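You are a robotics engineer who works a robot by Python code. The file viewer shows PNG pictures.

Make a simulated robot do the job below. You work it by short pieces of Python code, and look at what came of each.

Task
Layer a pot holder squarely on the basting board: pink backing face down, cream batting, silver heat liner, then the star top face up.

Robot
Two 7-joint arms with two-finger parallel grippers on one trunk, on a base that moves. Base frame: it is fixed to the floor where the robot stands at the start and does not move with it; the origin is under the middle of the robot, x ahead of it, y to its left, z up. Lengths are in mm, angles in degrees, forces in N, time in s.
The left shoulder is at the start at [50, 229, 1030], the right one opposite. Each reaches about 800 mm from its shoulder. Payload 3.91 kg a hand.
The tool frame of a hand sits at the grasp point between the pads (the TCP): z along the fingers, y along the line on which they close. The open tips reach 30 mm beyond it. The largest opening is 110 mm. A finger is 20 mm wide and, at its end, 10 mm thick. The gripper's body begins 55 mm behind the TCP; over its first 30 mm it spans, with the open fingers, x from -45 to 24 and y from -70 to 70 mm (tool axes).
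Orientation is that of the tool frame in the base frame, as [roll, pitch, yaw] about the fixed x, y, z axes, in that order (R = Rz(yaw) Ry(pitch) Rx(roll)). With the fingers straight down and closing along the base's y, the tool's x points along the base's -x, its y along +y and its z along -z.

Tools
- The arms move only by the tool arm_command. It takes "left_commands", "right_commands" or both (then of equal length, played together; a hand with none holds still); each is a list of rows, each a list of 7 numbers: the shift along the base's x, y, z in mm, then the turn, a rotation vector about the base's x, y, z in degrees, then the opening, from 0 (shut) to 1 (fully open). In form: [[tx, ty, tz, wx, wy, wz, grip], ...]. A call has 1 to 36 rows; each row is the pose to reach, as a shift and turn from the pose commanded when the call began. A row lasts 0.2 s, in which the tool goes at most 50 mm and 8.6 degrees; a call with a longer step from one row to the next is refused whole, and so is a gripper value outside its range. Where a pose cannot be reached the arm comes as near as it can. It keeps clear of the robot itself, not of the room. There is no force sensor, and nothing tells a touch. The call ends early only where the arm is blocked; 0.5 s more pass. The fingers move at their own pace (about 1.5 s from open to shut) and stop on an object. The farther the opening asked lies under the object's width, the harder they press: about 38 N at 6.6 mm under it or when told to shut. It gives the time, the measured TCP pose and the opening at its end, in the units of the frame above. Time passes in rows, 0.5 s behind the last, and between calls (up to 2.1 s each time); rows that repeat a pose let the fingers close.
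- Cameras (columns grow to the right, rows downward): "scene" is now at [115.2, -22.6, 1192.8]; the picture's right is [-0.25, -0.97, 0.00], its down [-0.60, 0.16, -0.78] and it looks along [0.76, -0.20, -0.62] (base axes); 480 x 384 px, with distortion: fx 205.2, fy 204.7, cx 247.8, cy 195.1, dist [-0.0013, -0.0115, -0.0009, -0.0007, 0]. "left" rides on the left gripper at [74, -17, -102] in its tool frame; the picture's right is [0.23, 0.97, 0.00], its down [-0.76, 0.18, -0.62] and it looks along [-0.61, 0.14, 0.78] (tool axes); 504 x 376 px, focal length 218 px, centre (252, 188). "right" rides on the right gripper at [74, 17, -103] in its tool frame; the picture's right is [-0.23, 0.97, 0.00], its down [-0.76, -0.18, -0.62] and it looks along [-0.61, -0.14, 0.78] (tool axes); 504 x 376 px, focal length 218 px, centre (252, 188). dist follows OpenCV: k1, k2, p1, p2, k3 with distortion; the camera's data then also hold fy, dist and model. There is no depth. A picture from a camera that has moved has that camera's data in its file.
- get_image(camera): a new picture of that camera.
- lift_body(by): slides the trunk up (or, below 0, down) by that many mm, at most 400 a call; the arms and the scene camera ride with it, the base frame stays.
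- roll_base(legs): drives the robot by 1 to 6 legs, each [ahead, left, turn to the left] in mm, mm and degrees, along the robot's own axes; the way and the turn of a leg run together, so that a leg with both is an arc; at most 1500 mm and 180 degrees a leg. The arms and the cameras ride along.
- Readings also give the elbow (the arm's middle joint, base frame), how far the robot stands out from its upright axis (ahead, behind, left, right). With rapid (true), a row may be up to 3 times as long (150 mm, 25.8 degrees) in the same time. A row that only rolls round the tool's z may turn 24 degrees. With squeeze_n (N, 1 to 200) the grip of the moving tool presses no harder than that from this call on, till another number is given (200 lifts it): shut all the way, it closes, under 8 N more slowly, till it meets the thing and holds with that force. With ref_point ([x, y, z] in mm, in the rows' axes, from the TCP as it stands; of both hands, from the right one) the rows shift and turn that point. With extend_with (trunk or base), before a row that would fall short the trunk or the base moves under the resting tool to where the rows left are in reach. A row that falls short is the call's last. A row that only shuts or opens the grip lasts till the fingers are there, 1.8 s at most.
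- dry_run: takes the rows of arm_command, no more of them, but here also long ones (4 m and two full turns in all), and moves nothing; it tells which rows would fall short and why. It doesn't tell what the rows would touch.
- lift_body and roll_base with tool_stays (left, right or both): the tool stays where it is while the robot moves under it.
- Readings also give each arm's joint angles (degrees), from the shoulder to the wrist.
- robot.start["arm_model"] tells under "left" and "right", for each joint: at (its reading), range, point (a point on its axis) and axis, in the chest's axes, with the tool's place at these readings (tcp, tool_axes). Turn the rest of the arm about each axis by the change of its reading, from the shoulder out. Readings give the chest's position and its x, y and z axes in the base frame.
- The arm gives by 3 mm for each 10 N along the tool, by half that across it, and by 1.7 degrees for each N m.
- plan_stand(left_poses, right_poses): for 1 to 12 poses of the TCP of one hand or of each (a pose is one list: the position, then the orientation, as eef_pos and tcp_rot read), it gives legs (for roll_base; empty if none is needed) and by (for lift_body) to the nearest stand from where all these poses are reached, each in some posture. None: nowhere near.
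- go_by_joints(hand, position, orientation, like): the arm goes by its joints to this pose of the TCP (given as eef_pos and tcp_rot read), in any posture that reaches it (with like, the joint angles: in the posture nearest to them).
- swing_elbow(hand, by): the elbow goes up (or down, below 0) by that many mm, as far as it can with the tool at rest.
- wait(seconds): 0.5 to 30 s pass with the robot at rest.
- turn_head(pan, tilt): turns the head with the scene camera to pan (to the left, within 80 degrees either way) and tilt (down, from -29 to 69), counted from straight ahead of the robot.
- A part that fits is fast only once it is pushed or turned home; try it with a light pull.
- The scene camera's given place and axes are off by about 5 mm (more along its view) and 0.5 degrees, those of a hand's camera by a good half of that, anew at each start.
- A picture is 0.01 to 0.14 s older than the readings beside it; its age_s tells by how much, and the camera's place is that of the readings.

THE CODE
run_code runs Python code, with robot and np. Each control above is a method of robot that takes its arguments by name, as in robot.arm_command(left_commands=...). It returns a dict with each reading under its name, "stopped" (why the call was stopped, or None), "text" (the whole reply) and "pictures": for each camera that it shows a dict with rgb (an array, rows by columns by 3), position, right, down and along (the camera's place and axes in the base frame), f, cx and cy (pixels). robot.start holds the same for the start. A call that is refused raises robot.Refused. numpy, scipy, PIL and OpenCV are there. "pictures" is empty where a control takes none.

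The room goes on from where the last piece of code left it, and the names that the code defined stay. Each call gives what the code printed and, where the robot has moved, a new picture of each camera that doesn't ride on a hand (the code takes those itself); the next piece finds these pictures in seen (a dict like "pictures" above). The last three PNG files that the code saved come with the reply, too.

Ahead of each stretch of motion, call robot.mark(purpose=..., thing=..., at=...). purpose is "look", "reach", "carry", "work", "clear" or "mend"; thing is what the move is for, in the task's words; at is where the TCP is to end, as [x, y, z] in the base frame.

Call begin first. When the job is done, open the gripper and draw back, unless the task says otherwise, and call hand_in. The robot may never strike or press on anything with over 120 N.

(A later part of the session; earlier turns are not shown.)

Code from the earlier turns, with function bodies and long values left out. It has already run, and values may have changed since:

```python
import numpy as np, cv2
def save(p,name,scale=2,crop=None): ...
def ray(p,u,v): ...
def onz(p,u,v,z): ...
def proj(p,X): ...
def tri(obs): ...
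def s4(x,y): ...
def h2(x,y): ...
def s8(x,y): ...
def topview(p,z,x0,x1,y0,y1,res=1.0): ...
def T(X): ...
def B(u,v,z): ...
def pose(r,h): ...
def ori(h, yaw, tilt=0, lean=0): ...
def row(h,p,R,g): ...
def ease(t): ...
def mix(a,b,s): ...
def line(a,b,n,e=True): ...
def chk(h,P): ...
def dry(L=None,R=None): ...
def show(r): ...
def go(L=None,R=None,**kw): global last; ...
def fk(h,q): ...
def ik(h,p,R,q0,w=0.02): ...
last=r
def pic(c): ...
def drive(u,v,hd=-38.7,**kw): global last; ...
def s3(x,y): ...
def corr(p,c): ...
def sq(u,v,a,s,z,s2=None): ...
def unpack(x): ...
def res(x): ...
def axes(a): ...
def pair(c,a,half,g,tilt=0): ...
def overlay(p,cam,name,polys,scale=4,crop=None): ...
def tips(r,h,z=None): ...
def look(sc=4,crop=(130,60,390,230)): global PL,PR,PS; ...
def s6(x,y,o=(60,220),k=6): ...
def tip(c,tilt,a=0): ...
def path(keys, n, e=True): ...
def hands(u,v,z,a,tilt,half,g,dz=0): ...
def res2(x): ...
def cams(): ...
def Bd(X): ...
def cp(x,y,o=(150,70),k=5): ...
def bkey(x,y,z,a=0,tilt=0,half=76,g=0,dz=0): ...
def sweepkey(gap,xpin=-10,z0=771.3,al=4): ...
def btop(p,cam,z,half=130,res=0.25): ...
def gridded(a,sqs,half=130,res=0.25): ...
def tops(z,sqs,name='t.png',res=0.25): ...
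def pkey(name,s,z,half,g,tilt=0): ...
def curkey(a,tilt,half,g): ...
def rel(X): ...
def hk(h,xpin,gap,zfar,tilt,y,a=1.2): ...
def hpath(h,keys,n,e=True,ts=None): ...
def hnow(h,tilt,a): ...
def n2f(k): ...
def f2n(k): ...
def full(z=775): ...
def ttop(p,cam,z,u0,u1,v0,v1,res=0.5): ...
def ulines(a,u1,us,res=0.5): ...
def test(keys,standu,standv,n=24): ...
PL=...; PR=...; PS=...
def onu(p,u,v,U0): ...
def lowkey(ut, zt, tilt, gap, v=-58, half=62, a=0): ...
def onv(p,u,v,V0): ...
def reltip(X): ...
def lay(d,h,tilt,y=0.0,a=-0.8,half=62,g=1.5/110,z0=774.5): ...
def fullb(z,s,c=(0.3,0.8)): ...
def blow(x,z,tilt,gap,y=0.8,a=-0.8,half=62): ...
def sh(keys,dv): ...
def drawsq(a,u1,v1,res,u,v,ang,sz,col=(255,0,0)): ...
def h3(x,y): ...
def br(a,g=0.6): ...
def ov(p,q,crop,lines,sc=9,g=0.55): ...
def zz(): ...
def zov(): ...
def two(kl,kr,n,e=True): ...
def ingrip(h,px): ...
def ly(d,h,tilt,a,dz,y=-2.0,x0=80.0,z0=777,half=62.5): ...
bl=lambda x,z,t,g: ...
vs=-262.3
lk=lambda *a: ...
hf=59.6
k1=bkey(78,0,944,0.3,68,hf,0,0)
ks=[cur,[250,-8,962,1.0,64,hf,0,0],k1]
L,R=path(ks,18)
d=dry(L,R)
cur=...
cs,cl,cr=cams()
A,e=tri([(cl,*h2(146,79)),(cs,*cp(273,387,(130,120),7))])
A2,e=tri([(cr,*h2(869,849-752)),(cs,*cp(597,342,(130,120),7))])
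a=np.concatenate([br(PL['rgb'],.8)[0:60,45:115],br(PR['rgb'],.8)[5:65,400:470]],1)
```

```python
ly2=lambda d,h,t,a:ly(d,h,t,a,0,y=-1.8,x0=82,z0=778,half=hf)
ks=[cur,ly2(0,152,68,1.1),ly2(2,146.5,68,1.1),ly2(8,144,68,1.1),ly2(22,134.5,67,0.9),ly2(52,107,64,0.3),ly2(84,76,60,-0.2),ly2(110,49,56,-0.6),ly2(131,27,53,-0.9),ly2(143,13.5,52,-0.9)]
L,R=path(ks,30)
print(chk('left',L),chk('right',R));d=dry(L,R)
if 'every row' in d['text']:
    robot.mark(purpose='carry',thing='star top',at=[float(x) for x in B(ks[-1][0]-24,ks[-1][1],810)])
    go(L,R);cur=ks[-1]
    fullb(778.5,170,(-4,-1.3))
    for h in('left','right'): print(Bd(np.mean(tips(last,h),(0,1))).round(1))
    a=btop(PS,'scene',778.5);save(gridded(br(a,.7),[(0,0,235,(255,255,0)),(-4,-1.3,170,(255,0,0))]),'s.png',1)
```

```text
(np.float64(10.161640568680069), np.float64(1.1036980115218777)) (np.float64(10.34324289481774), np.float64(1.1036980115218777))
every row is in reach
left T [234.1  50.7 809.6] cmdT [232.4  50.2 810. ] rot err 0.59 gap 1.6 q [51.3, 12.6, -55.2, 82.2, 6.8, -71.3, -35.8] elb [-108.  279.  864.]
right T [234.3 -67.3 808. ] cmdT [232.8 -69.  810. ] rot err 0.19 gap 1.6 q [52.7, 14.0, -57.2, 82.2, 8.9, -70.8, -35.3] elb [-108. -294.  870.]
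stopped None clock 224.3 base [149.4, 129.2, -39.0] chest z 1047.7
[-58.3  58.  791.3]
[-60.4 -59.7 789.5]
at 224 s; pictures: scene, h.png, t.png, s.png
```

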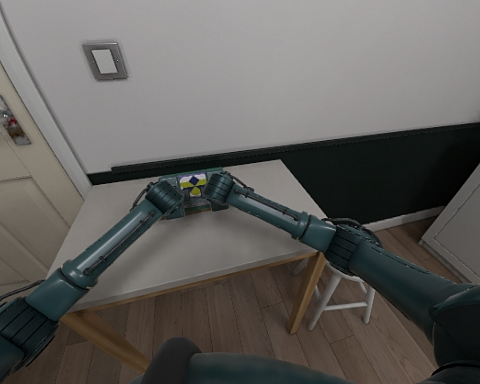

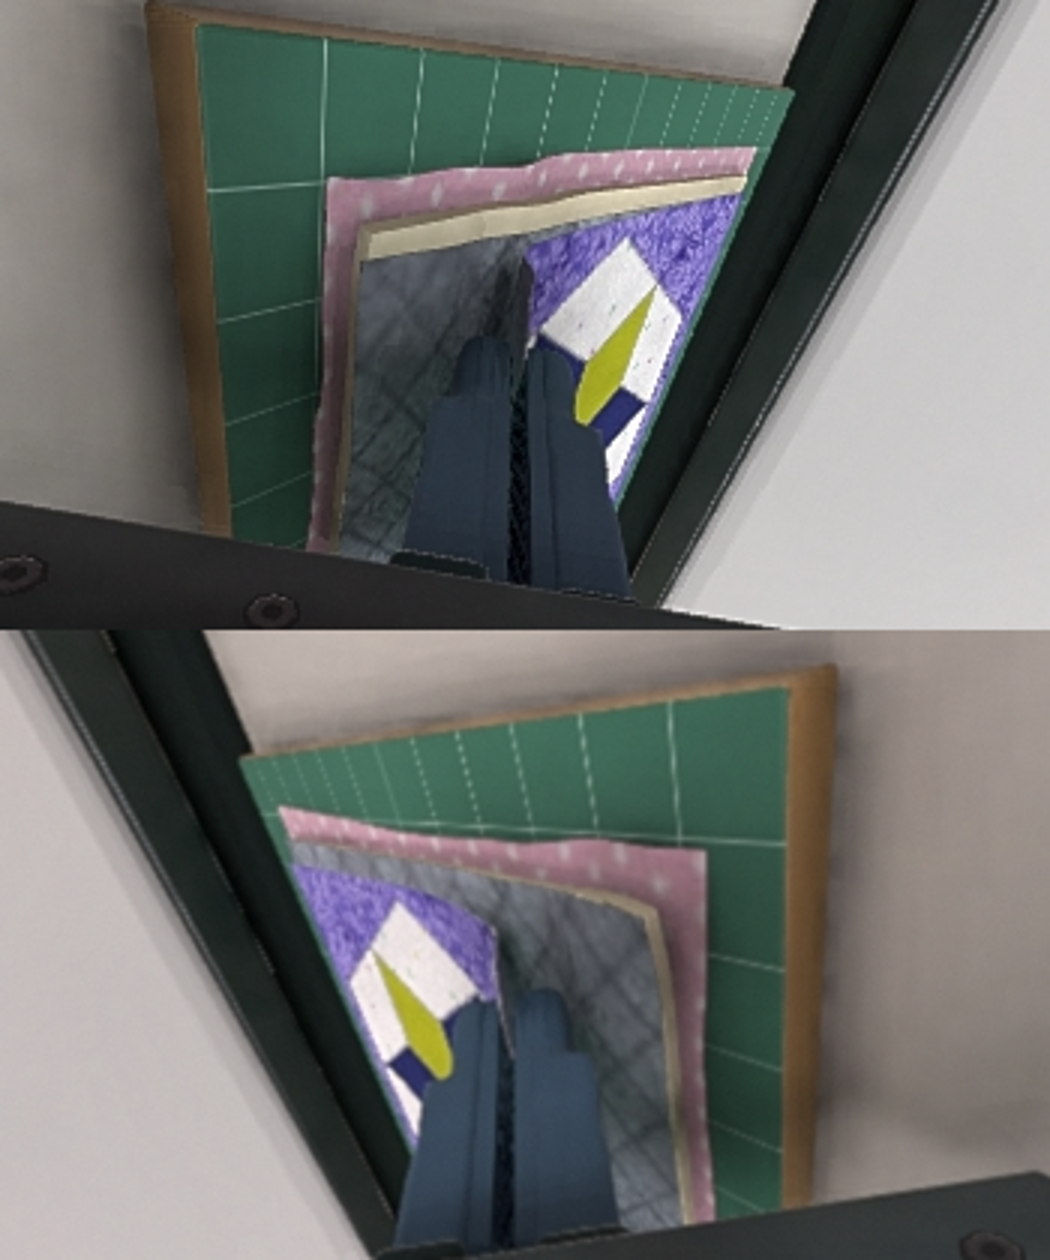

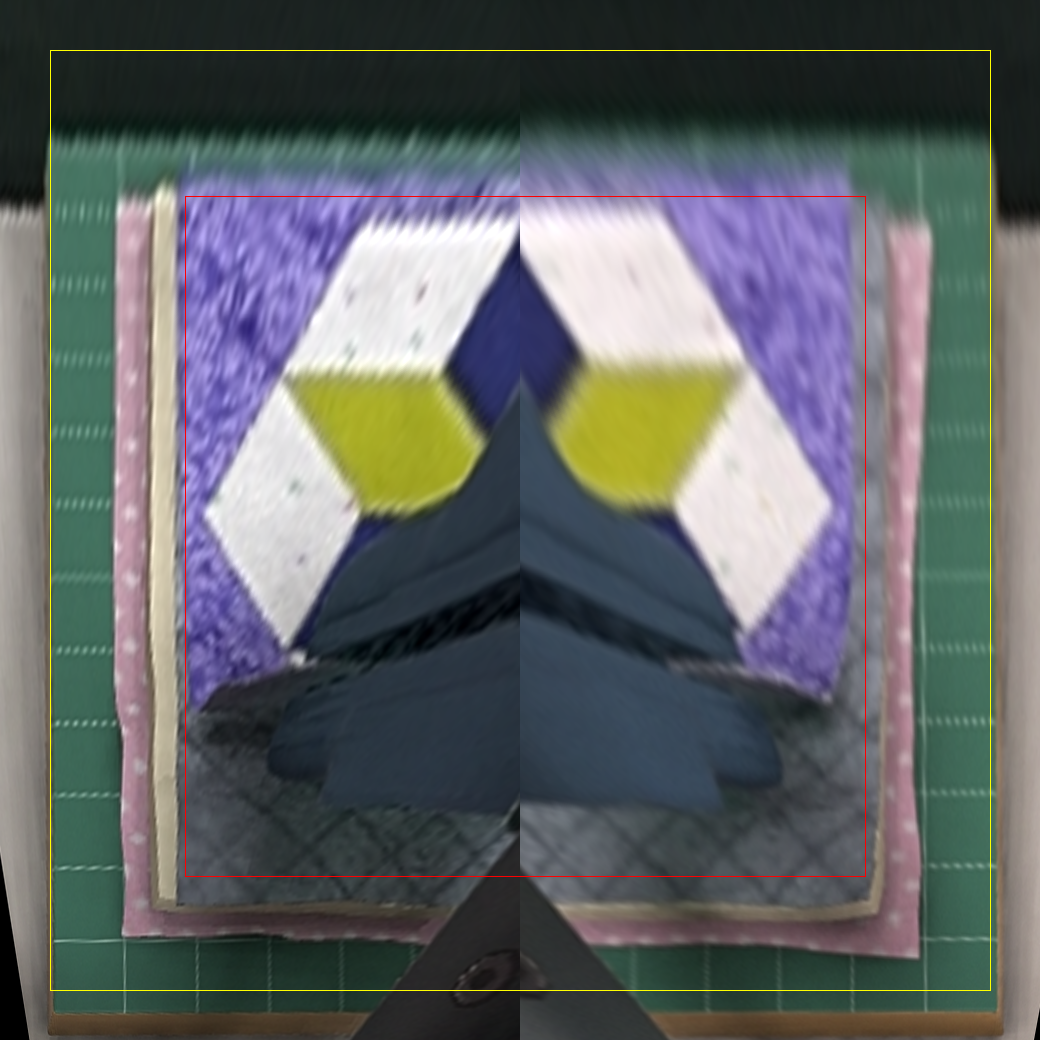

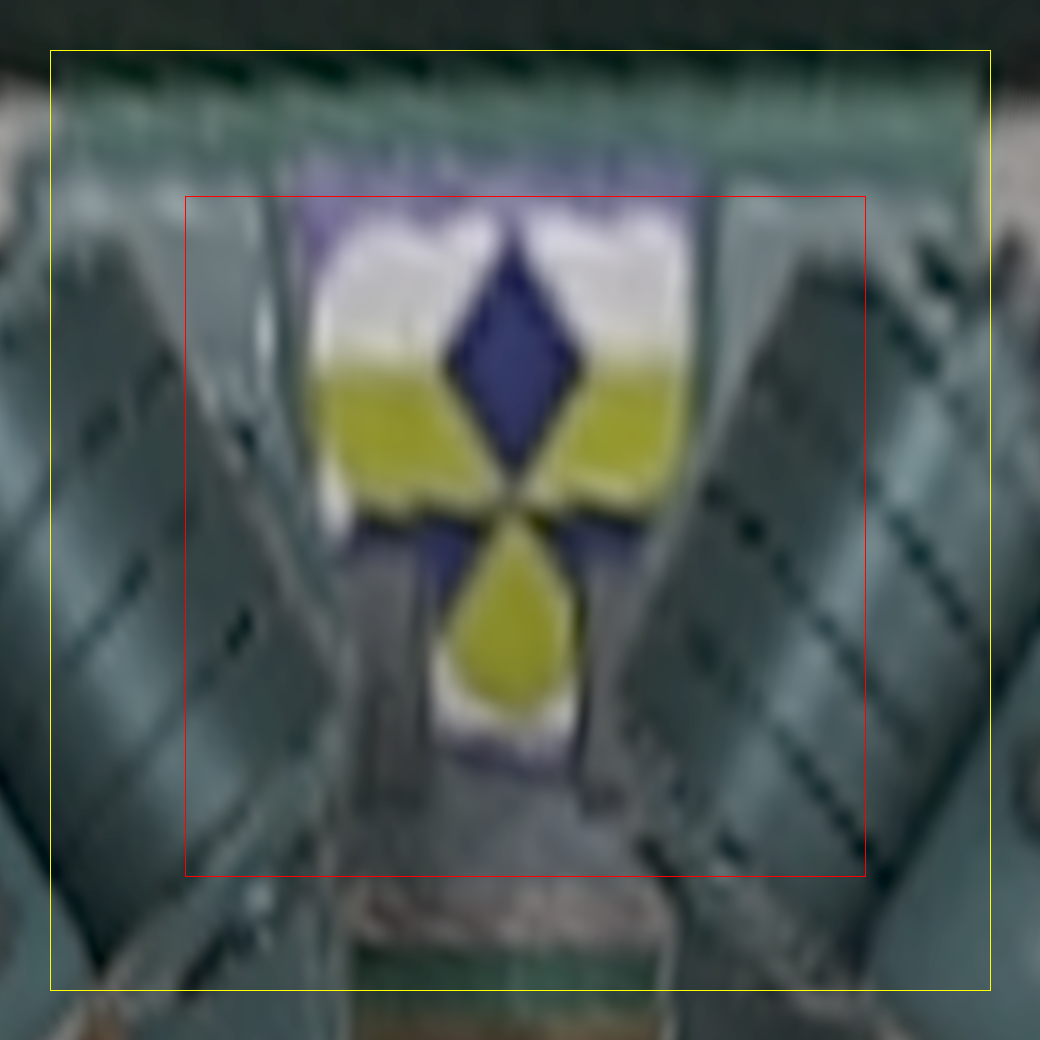

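```python
k1=bkey(-65.5,-3.8,795,-1.0,52,hf,0,0)
L,R=path([cur,k1],4)
robot.mark(purpose='carry',thing='star top',at=[float(x) for x in B(k1[0]-24,k1[1],813)])
go(L,R);cur=k1
fullb(778.5,170,(-4,-1.3))
for h in('left','right'): print(Bd(np.mean(tips(last,h),(0,1))).round(1))
a=btop(PS,'scene',778.5);save(gridded(br(a,.7),[(0,0,235,(255,255,0)),(-4,-1.3,170,(255,0,0))]),'s.png',1)
```

```text
left T [228.5  48.9 813.3] cmdT [228.   48.2 813.5] rot err 0.58 gap 1.6 q [51.2, 12.8, -55.2, 83.7, 6.6, -72.7, -35.6] elb [-109.  273.  865.]
right T [228.7 -69.5 812.6] cmdT [228.2 -71.  813.5] rot err 0.27 gap 1.6 q [52.4, 14.7, -57.0, 84.2, 9.0, -72.0, -35.3] elb [-107. -302.  869.]
stopped None clock 225.4 base [149.4, 129.2, -39.0] chest z 1047.7
[-63.9  56.4 795. ]
[-66.1 -61.8 794.1]
at 225 s; pictures: scene, h.png, t.png, s.png
```

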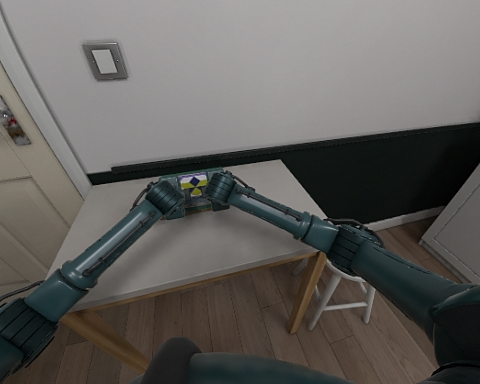

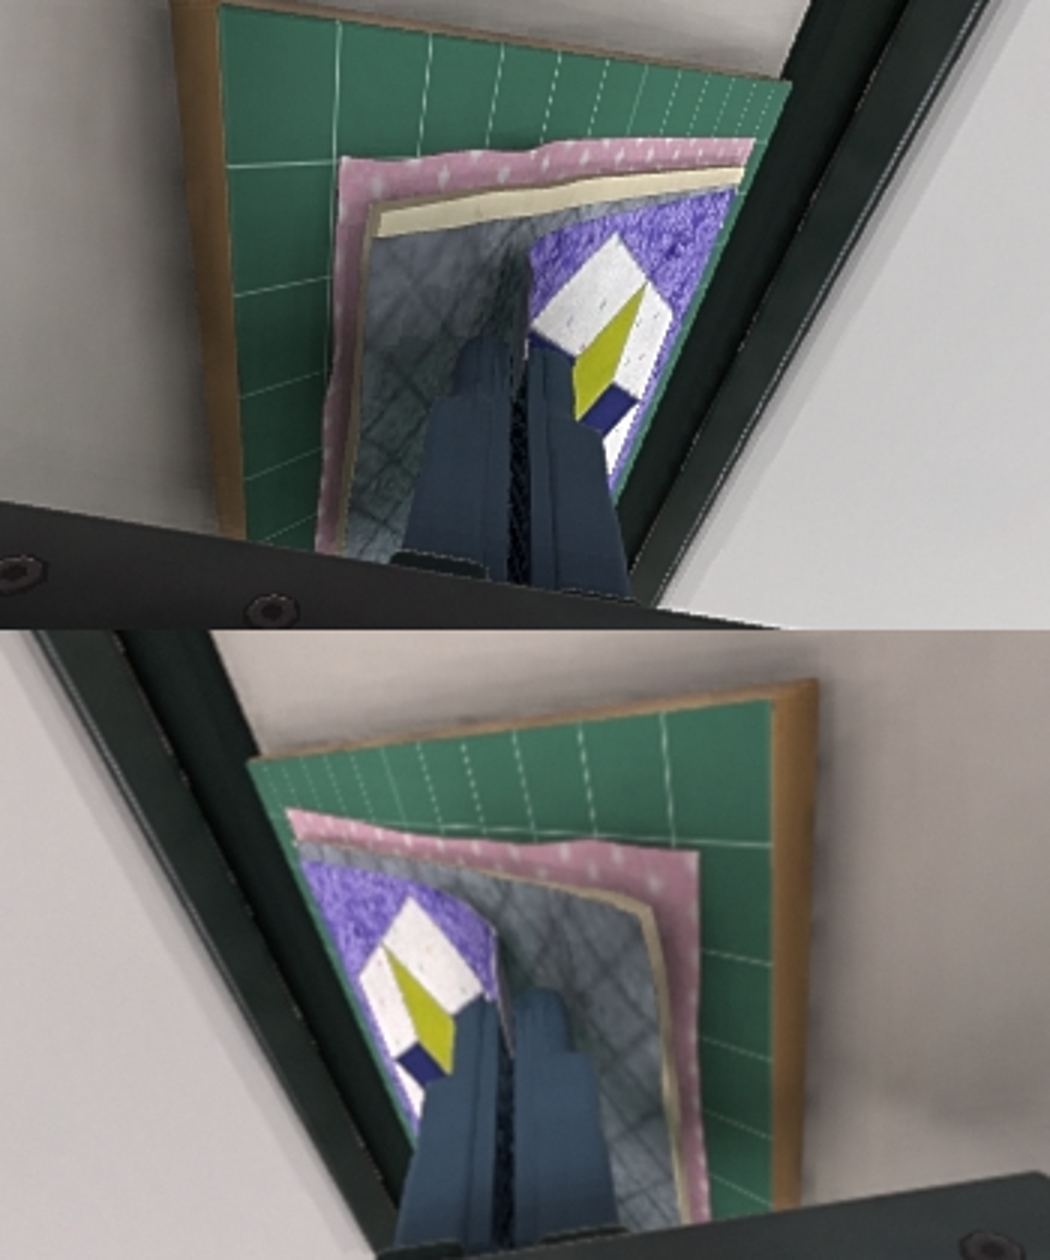

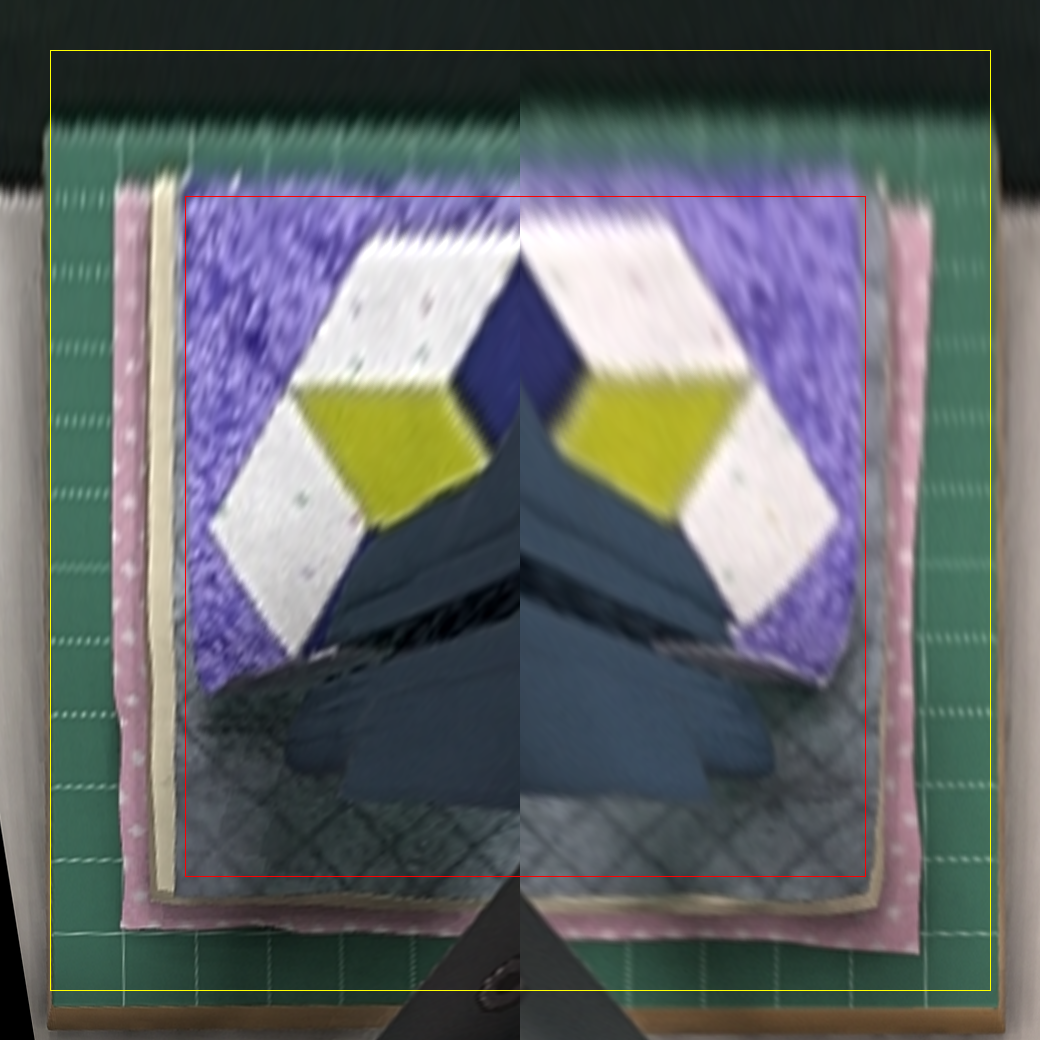

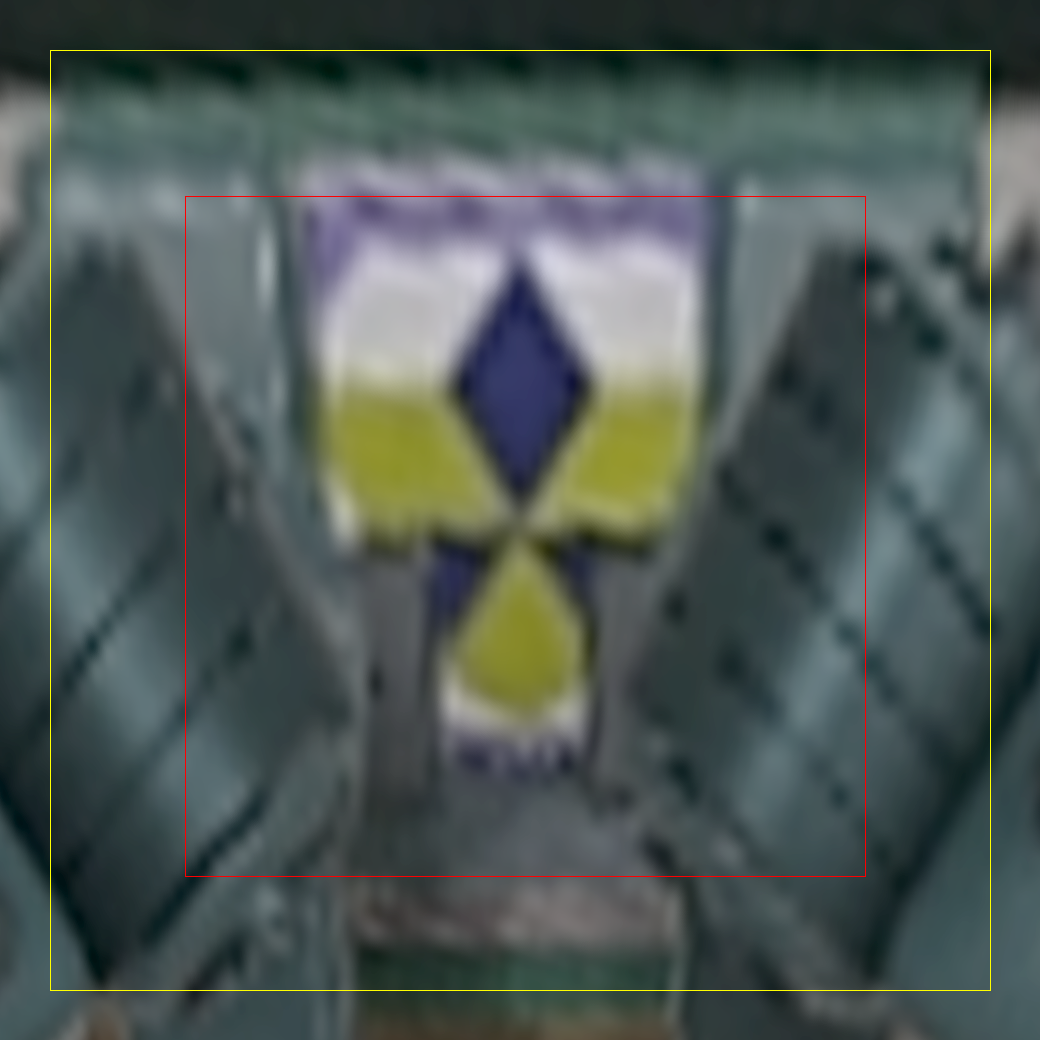

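```python
bl=lambda x,z,t,g:blow(x,z,t,g,y=-3.8,a=-1.0,half=hf)
ks=[cur,bl(-66,794.5,52,12),bl(-70,794,52,26),bl(-88,793.5,52,36),bl(-108,795,51,42),bl(-120,822,43,46),bl(-112,880,28,50)]
L,R=path(ks,20)
print(chk('left',L),chk('right',R),[round(x[2]*110) for x in L]);d=dry(L,R)
if 'every row' in d['text']:
    robot.mark(purpose='clear',thing='star top',at=[float(x) for x in B(ks[-1][0]-14,ks[-1][1],918)])
    go(L,R);cur=ks[-1]
    fullb(778.5,170,(-4,-1.3))
```

```text
(np.float64(11.718833793590196), np.float64(3.182929292895504)) (np.float64(11.718833793590196), np.float64(3.182929292895499)) [2, 6, 14, 25, 31, 36, 40, 42, 44, 45, 46, 47, 48, 49, 49, 49, 50, 50, 50, 50]
every row is in reach
left T [215.1  49.  917.9] cmdT [213.2  47.7 918.2] rot err 0.36 gap 49.4 q [68.0, 5.4, -44.7, 74.1, 30.5, -100.2, -48.7] elb [-63. 239. 942.]
right T [215.4 -70.9 915.9] cmdT [213.3 -71.5 918.2] rot err 0.16 gap 49.9 q [68.8, 7.7, -46.7, 74.5, 33.7, -99.1, -48.3] elb [ -63. -262.  947.]
stopped None clock 234.6 base [149.4, 129.2, -39.0] chest z 1047.7
at 235 s; pictures: scene, h.png, t.png
```

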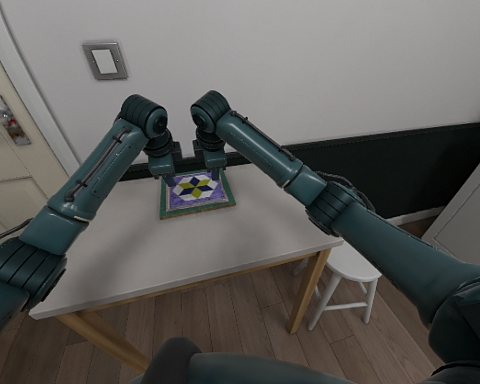

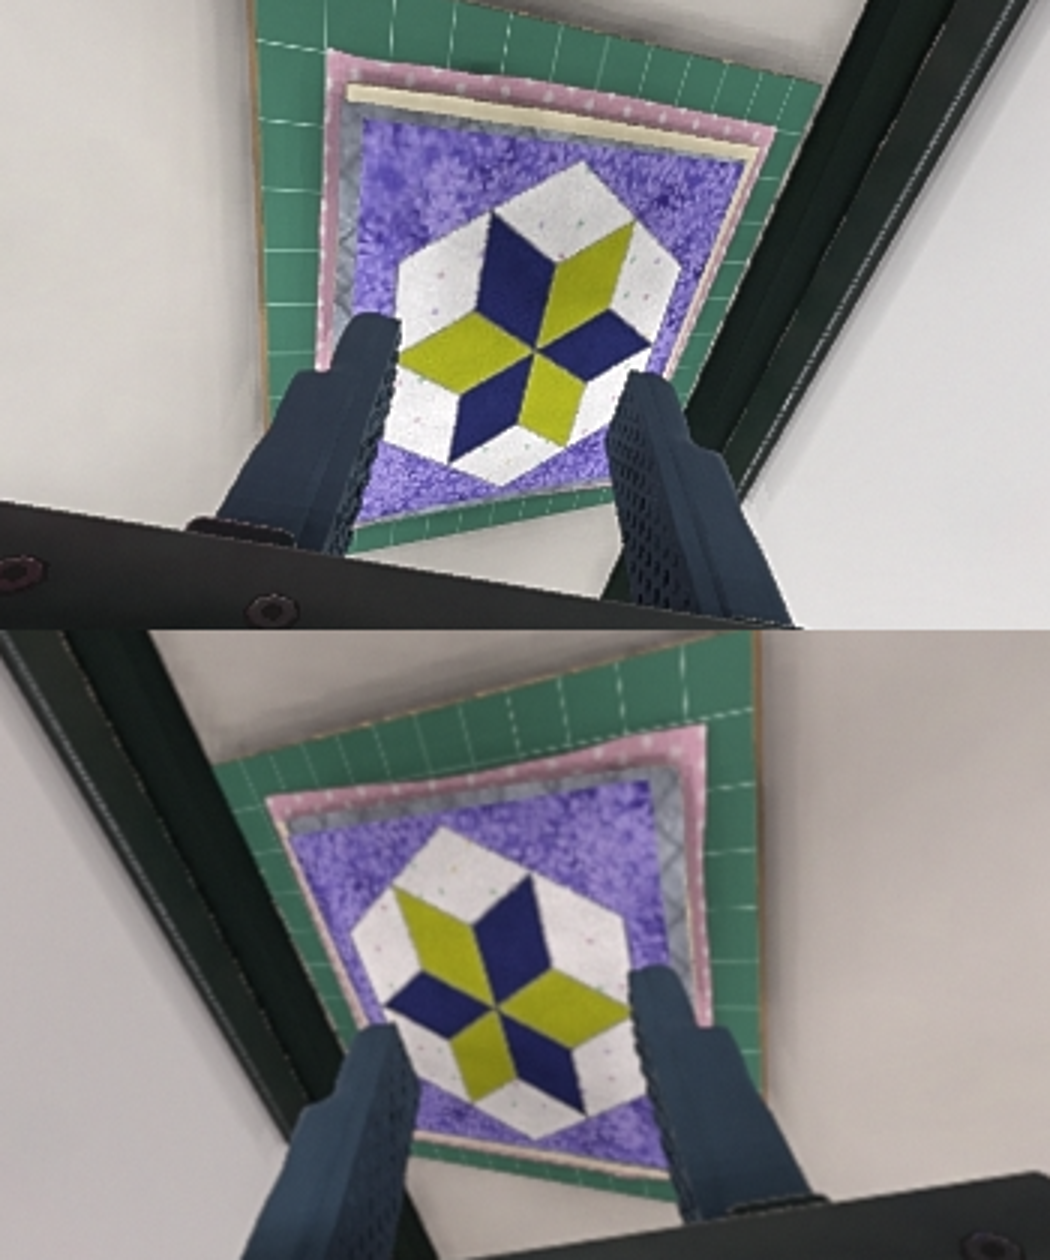

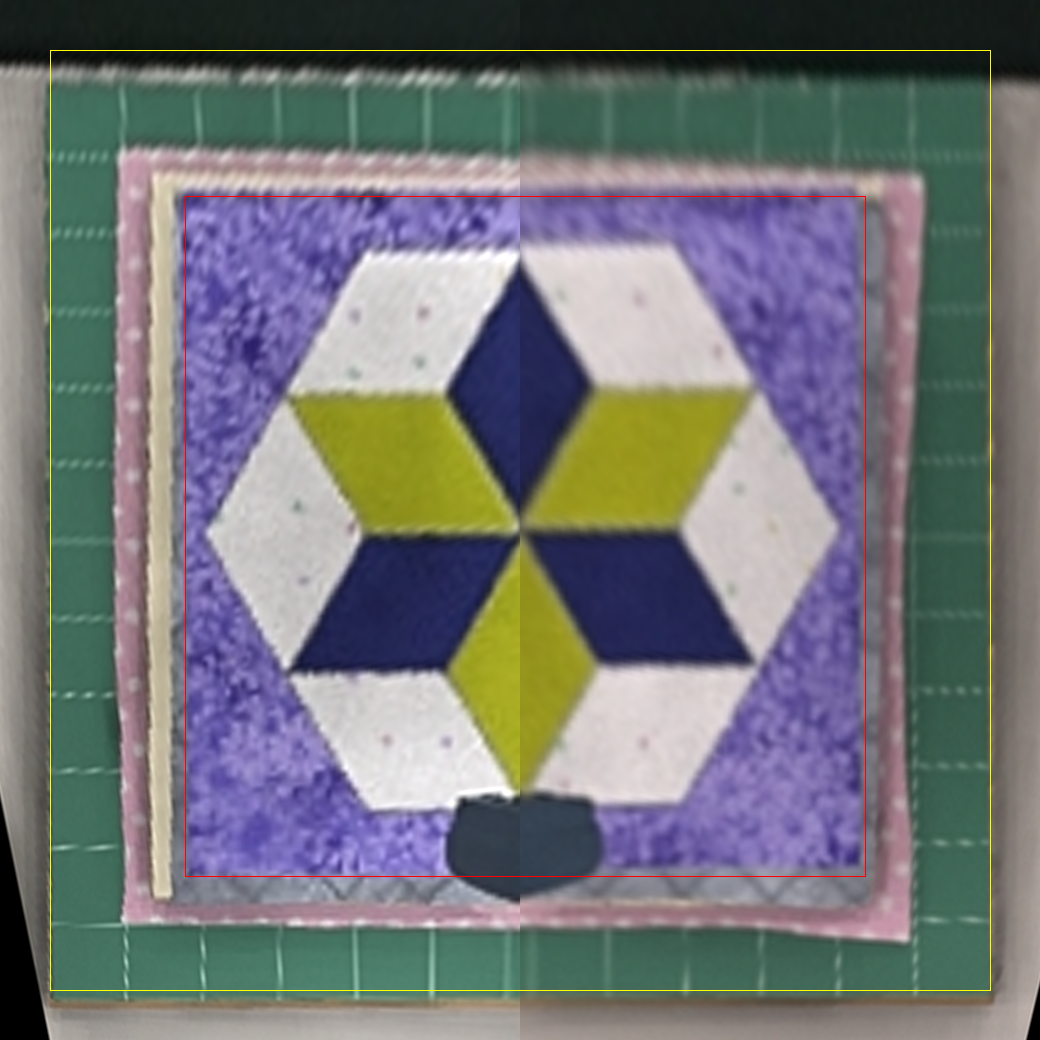

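```python
k1=[120,-10,930,0,32,80,1,0]
L,R=path([cur,k1],8)
print(chk('left',L),chk('right',R));d=dry(L,R)
if 'every row' in d['text']:
    robot.mark(purpose='clear',thing='star top',at=[float(x) for x in B(104,-10,955)])
    go(L,R);cur=k1
look(3,(120,20,470,230))
a=btop(PL,'left',776,res=0.35);b=btop(PR,'right',776,res=0.35)
save(np.concatenate([a,b],1),'t.png',1)
s0=robot.start['pictures']['scene']
save(np.concatenate([np.asarray(s0['rgb']),np.asarray(PS['rgb'])],1),'s.png',2)
```

```text
(np.float64(21.553010469015852), np.float64(0.7345041784977349)) (np.float64(21.458755848810018), np.float64(0.7345041784977349))
every row is in reach
left T [104.9  69.6 954.4] cmdT [104.1  70.  955.4] rot err 0.14 gap 110.5 q [68.9, 19.1, -51.8, 106.7, 43.2, -112.1, -29.4] elb [-73. 309. 951.]
right T [104.8 -89.1 953.7] cmdT [104.1 -90.  955.4] rot err 0.32 gap 107.9 q [71.0, 22.1, -54.6, 107.2, 46.5, -109.3, -27.9] elb [ -74. -337.  965.]
stopped None clock 236.7 base [149.4, 129.2, -39.0] chest z 1047.8
at 237 s; pictures: scene, h.png, t.png, s.png
```

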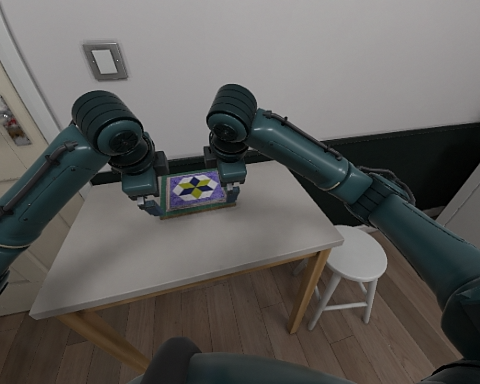

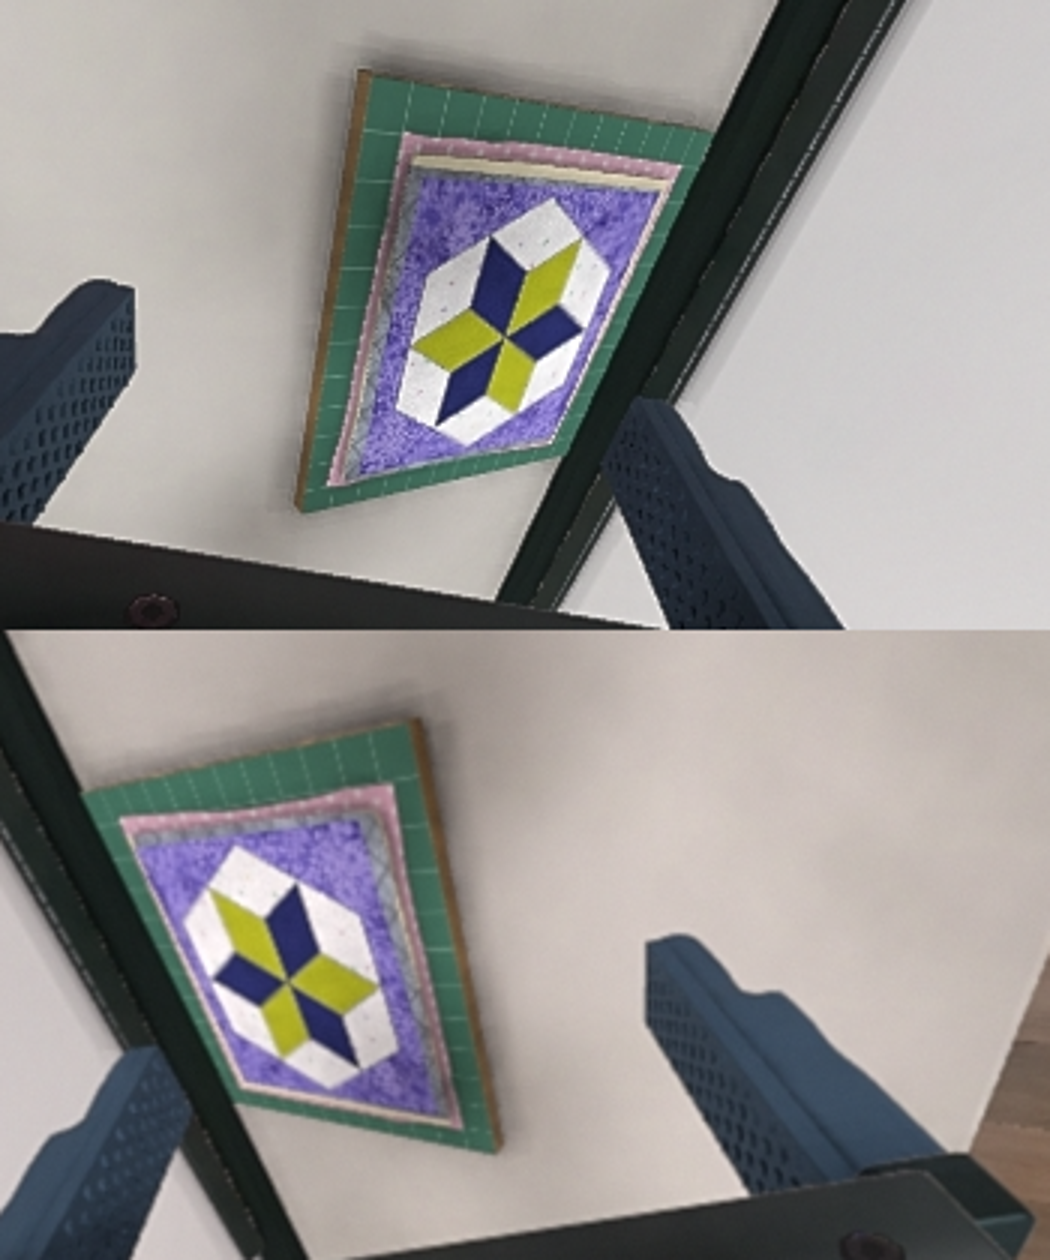

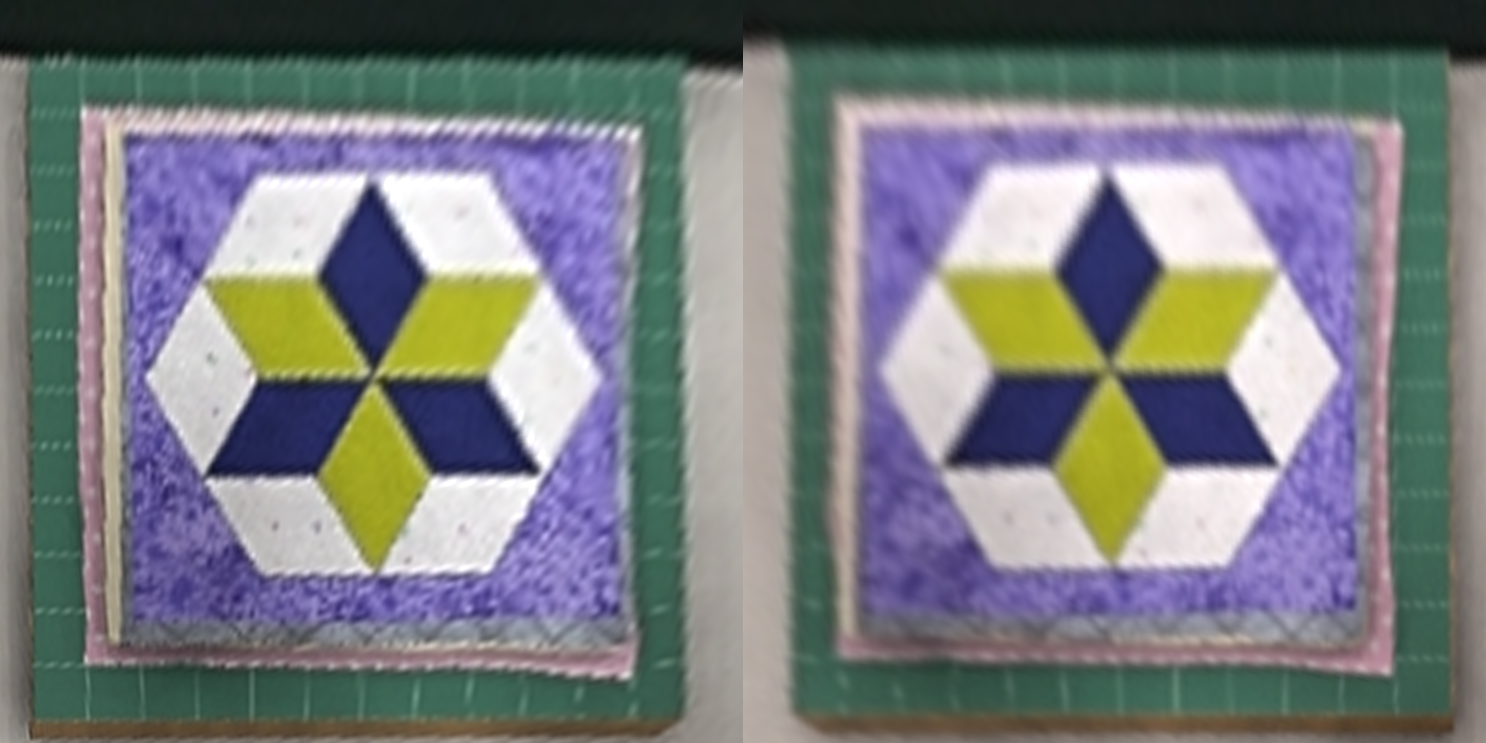

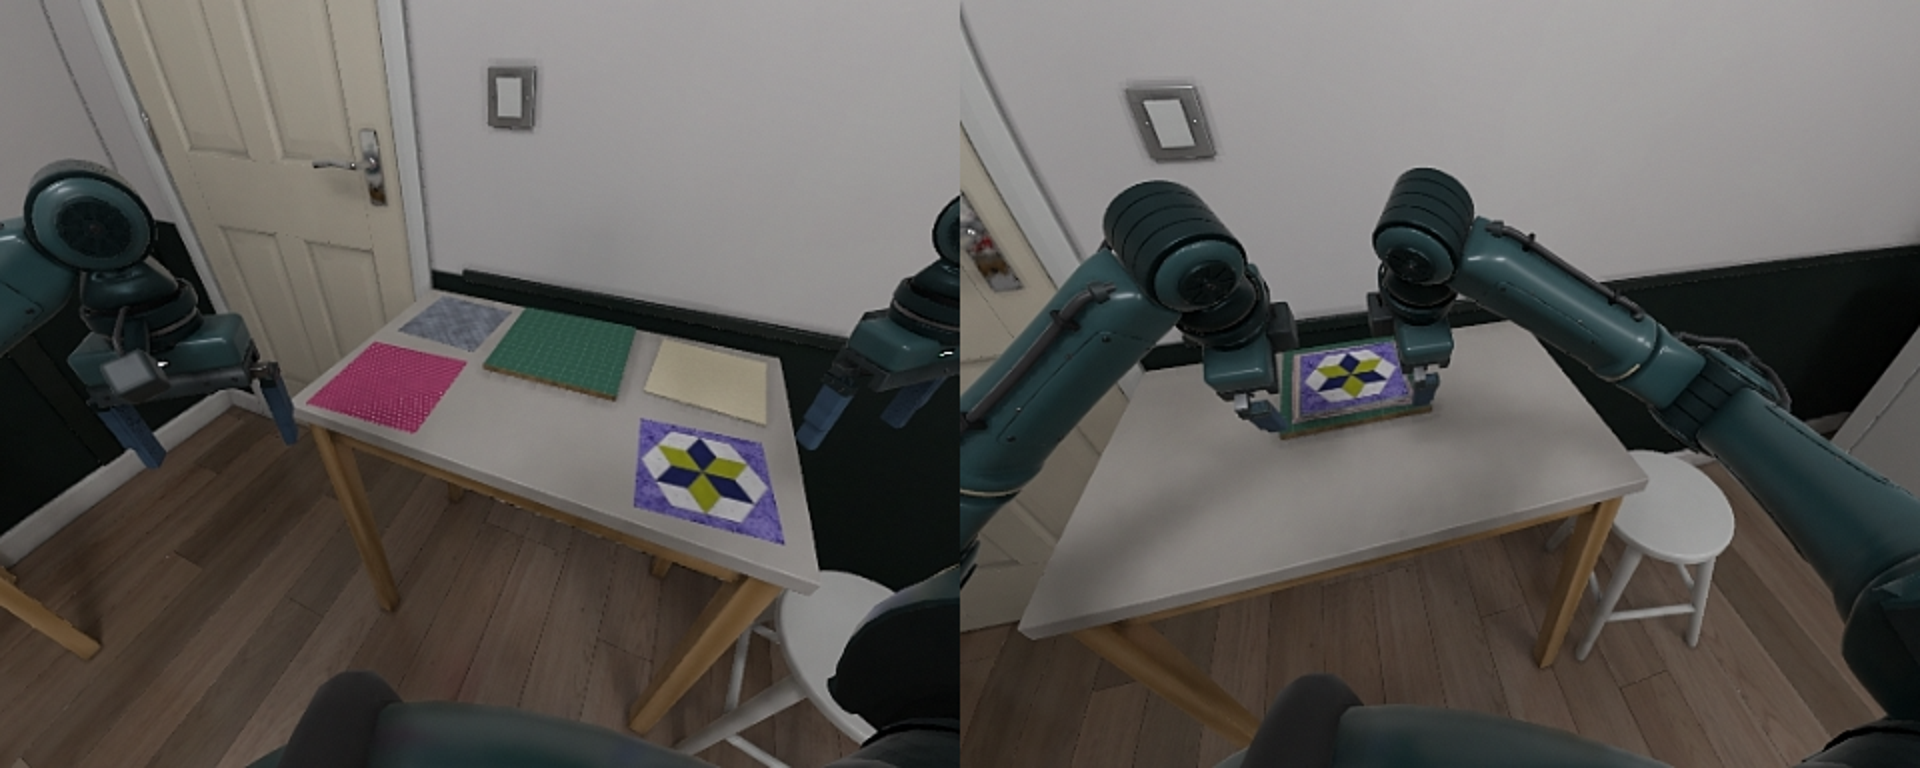

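Request:
hand_in()

```text
Handed in.
```

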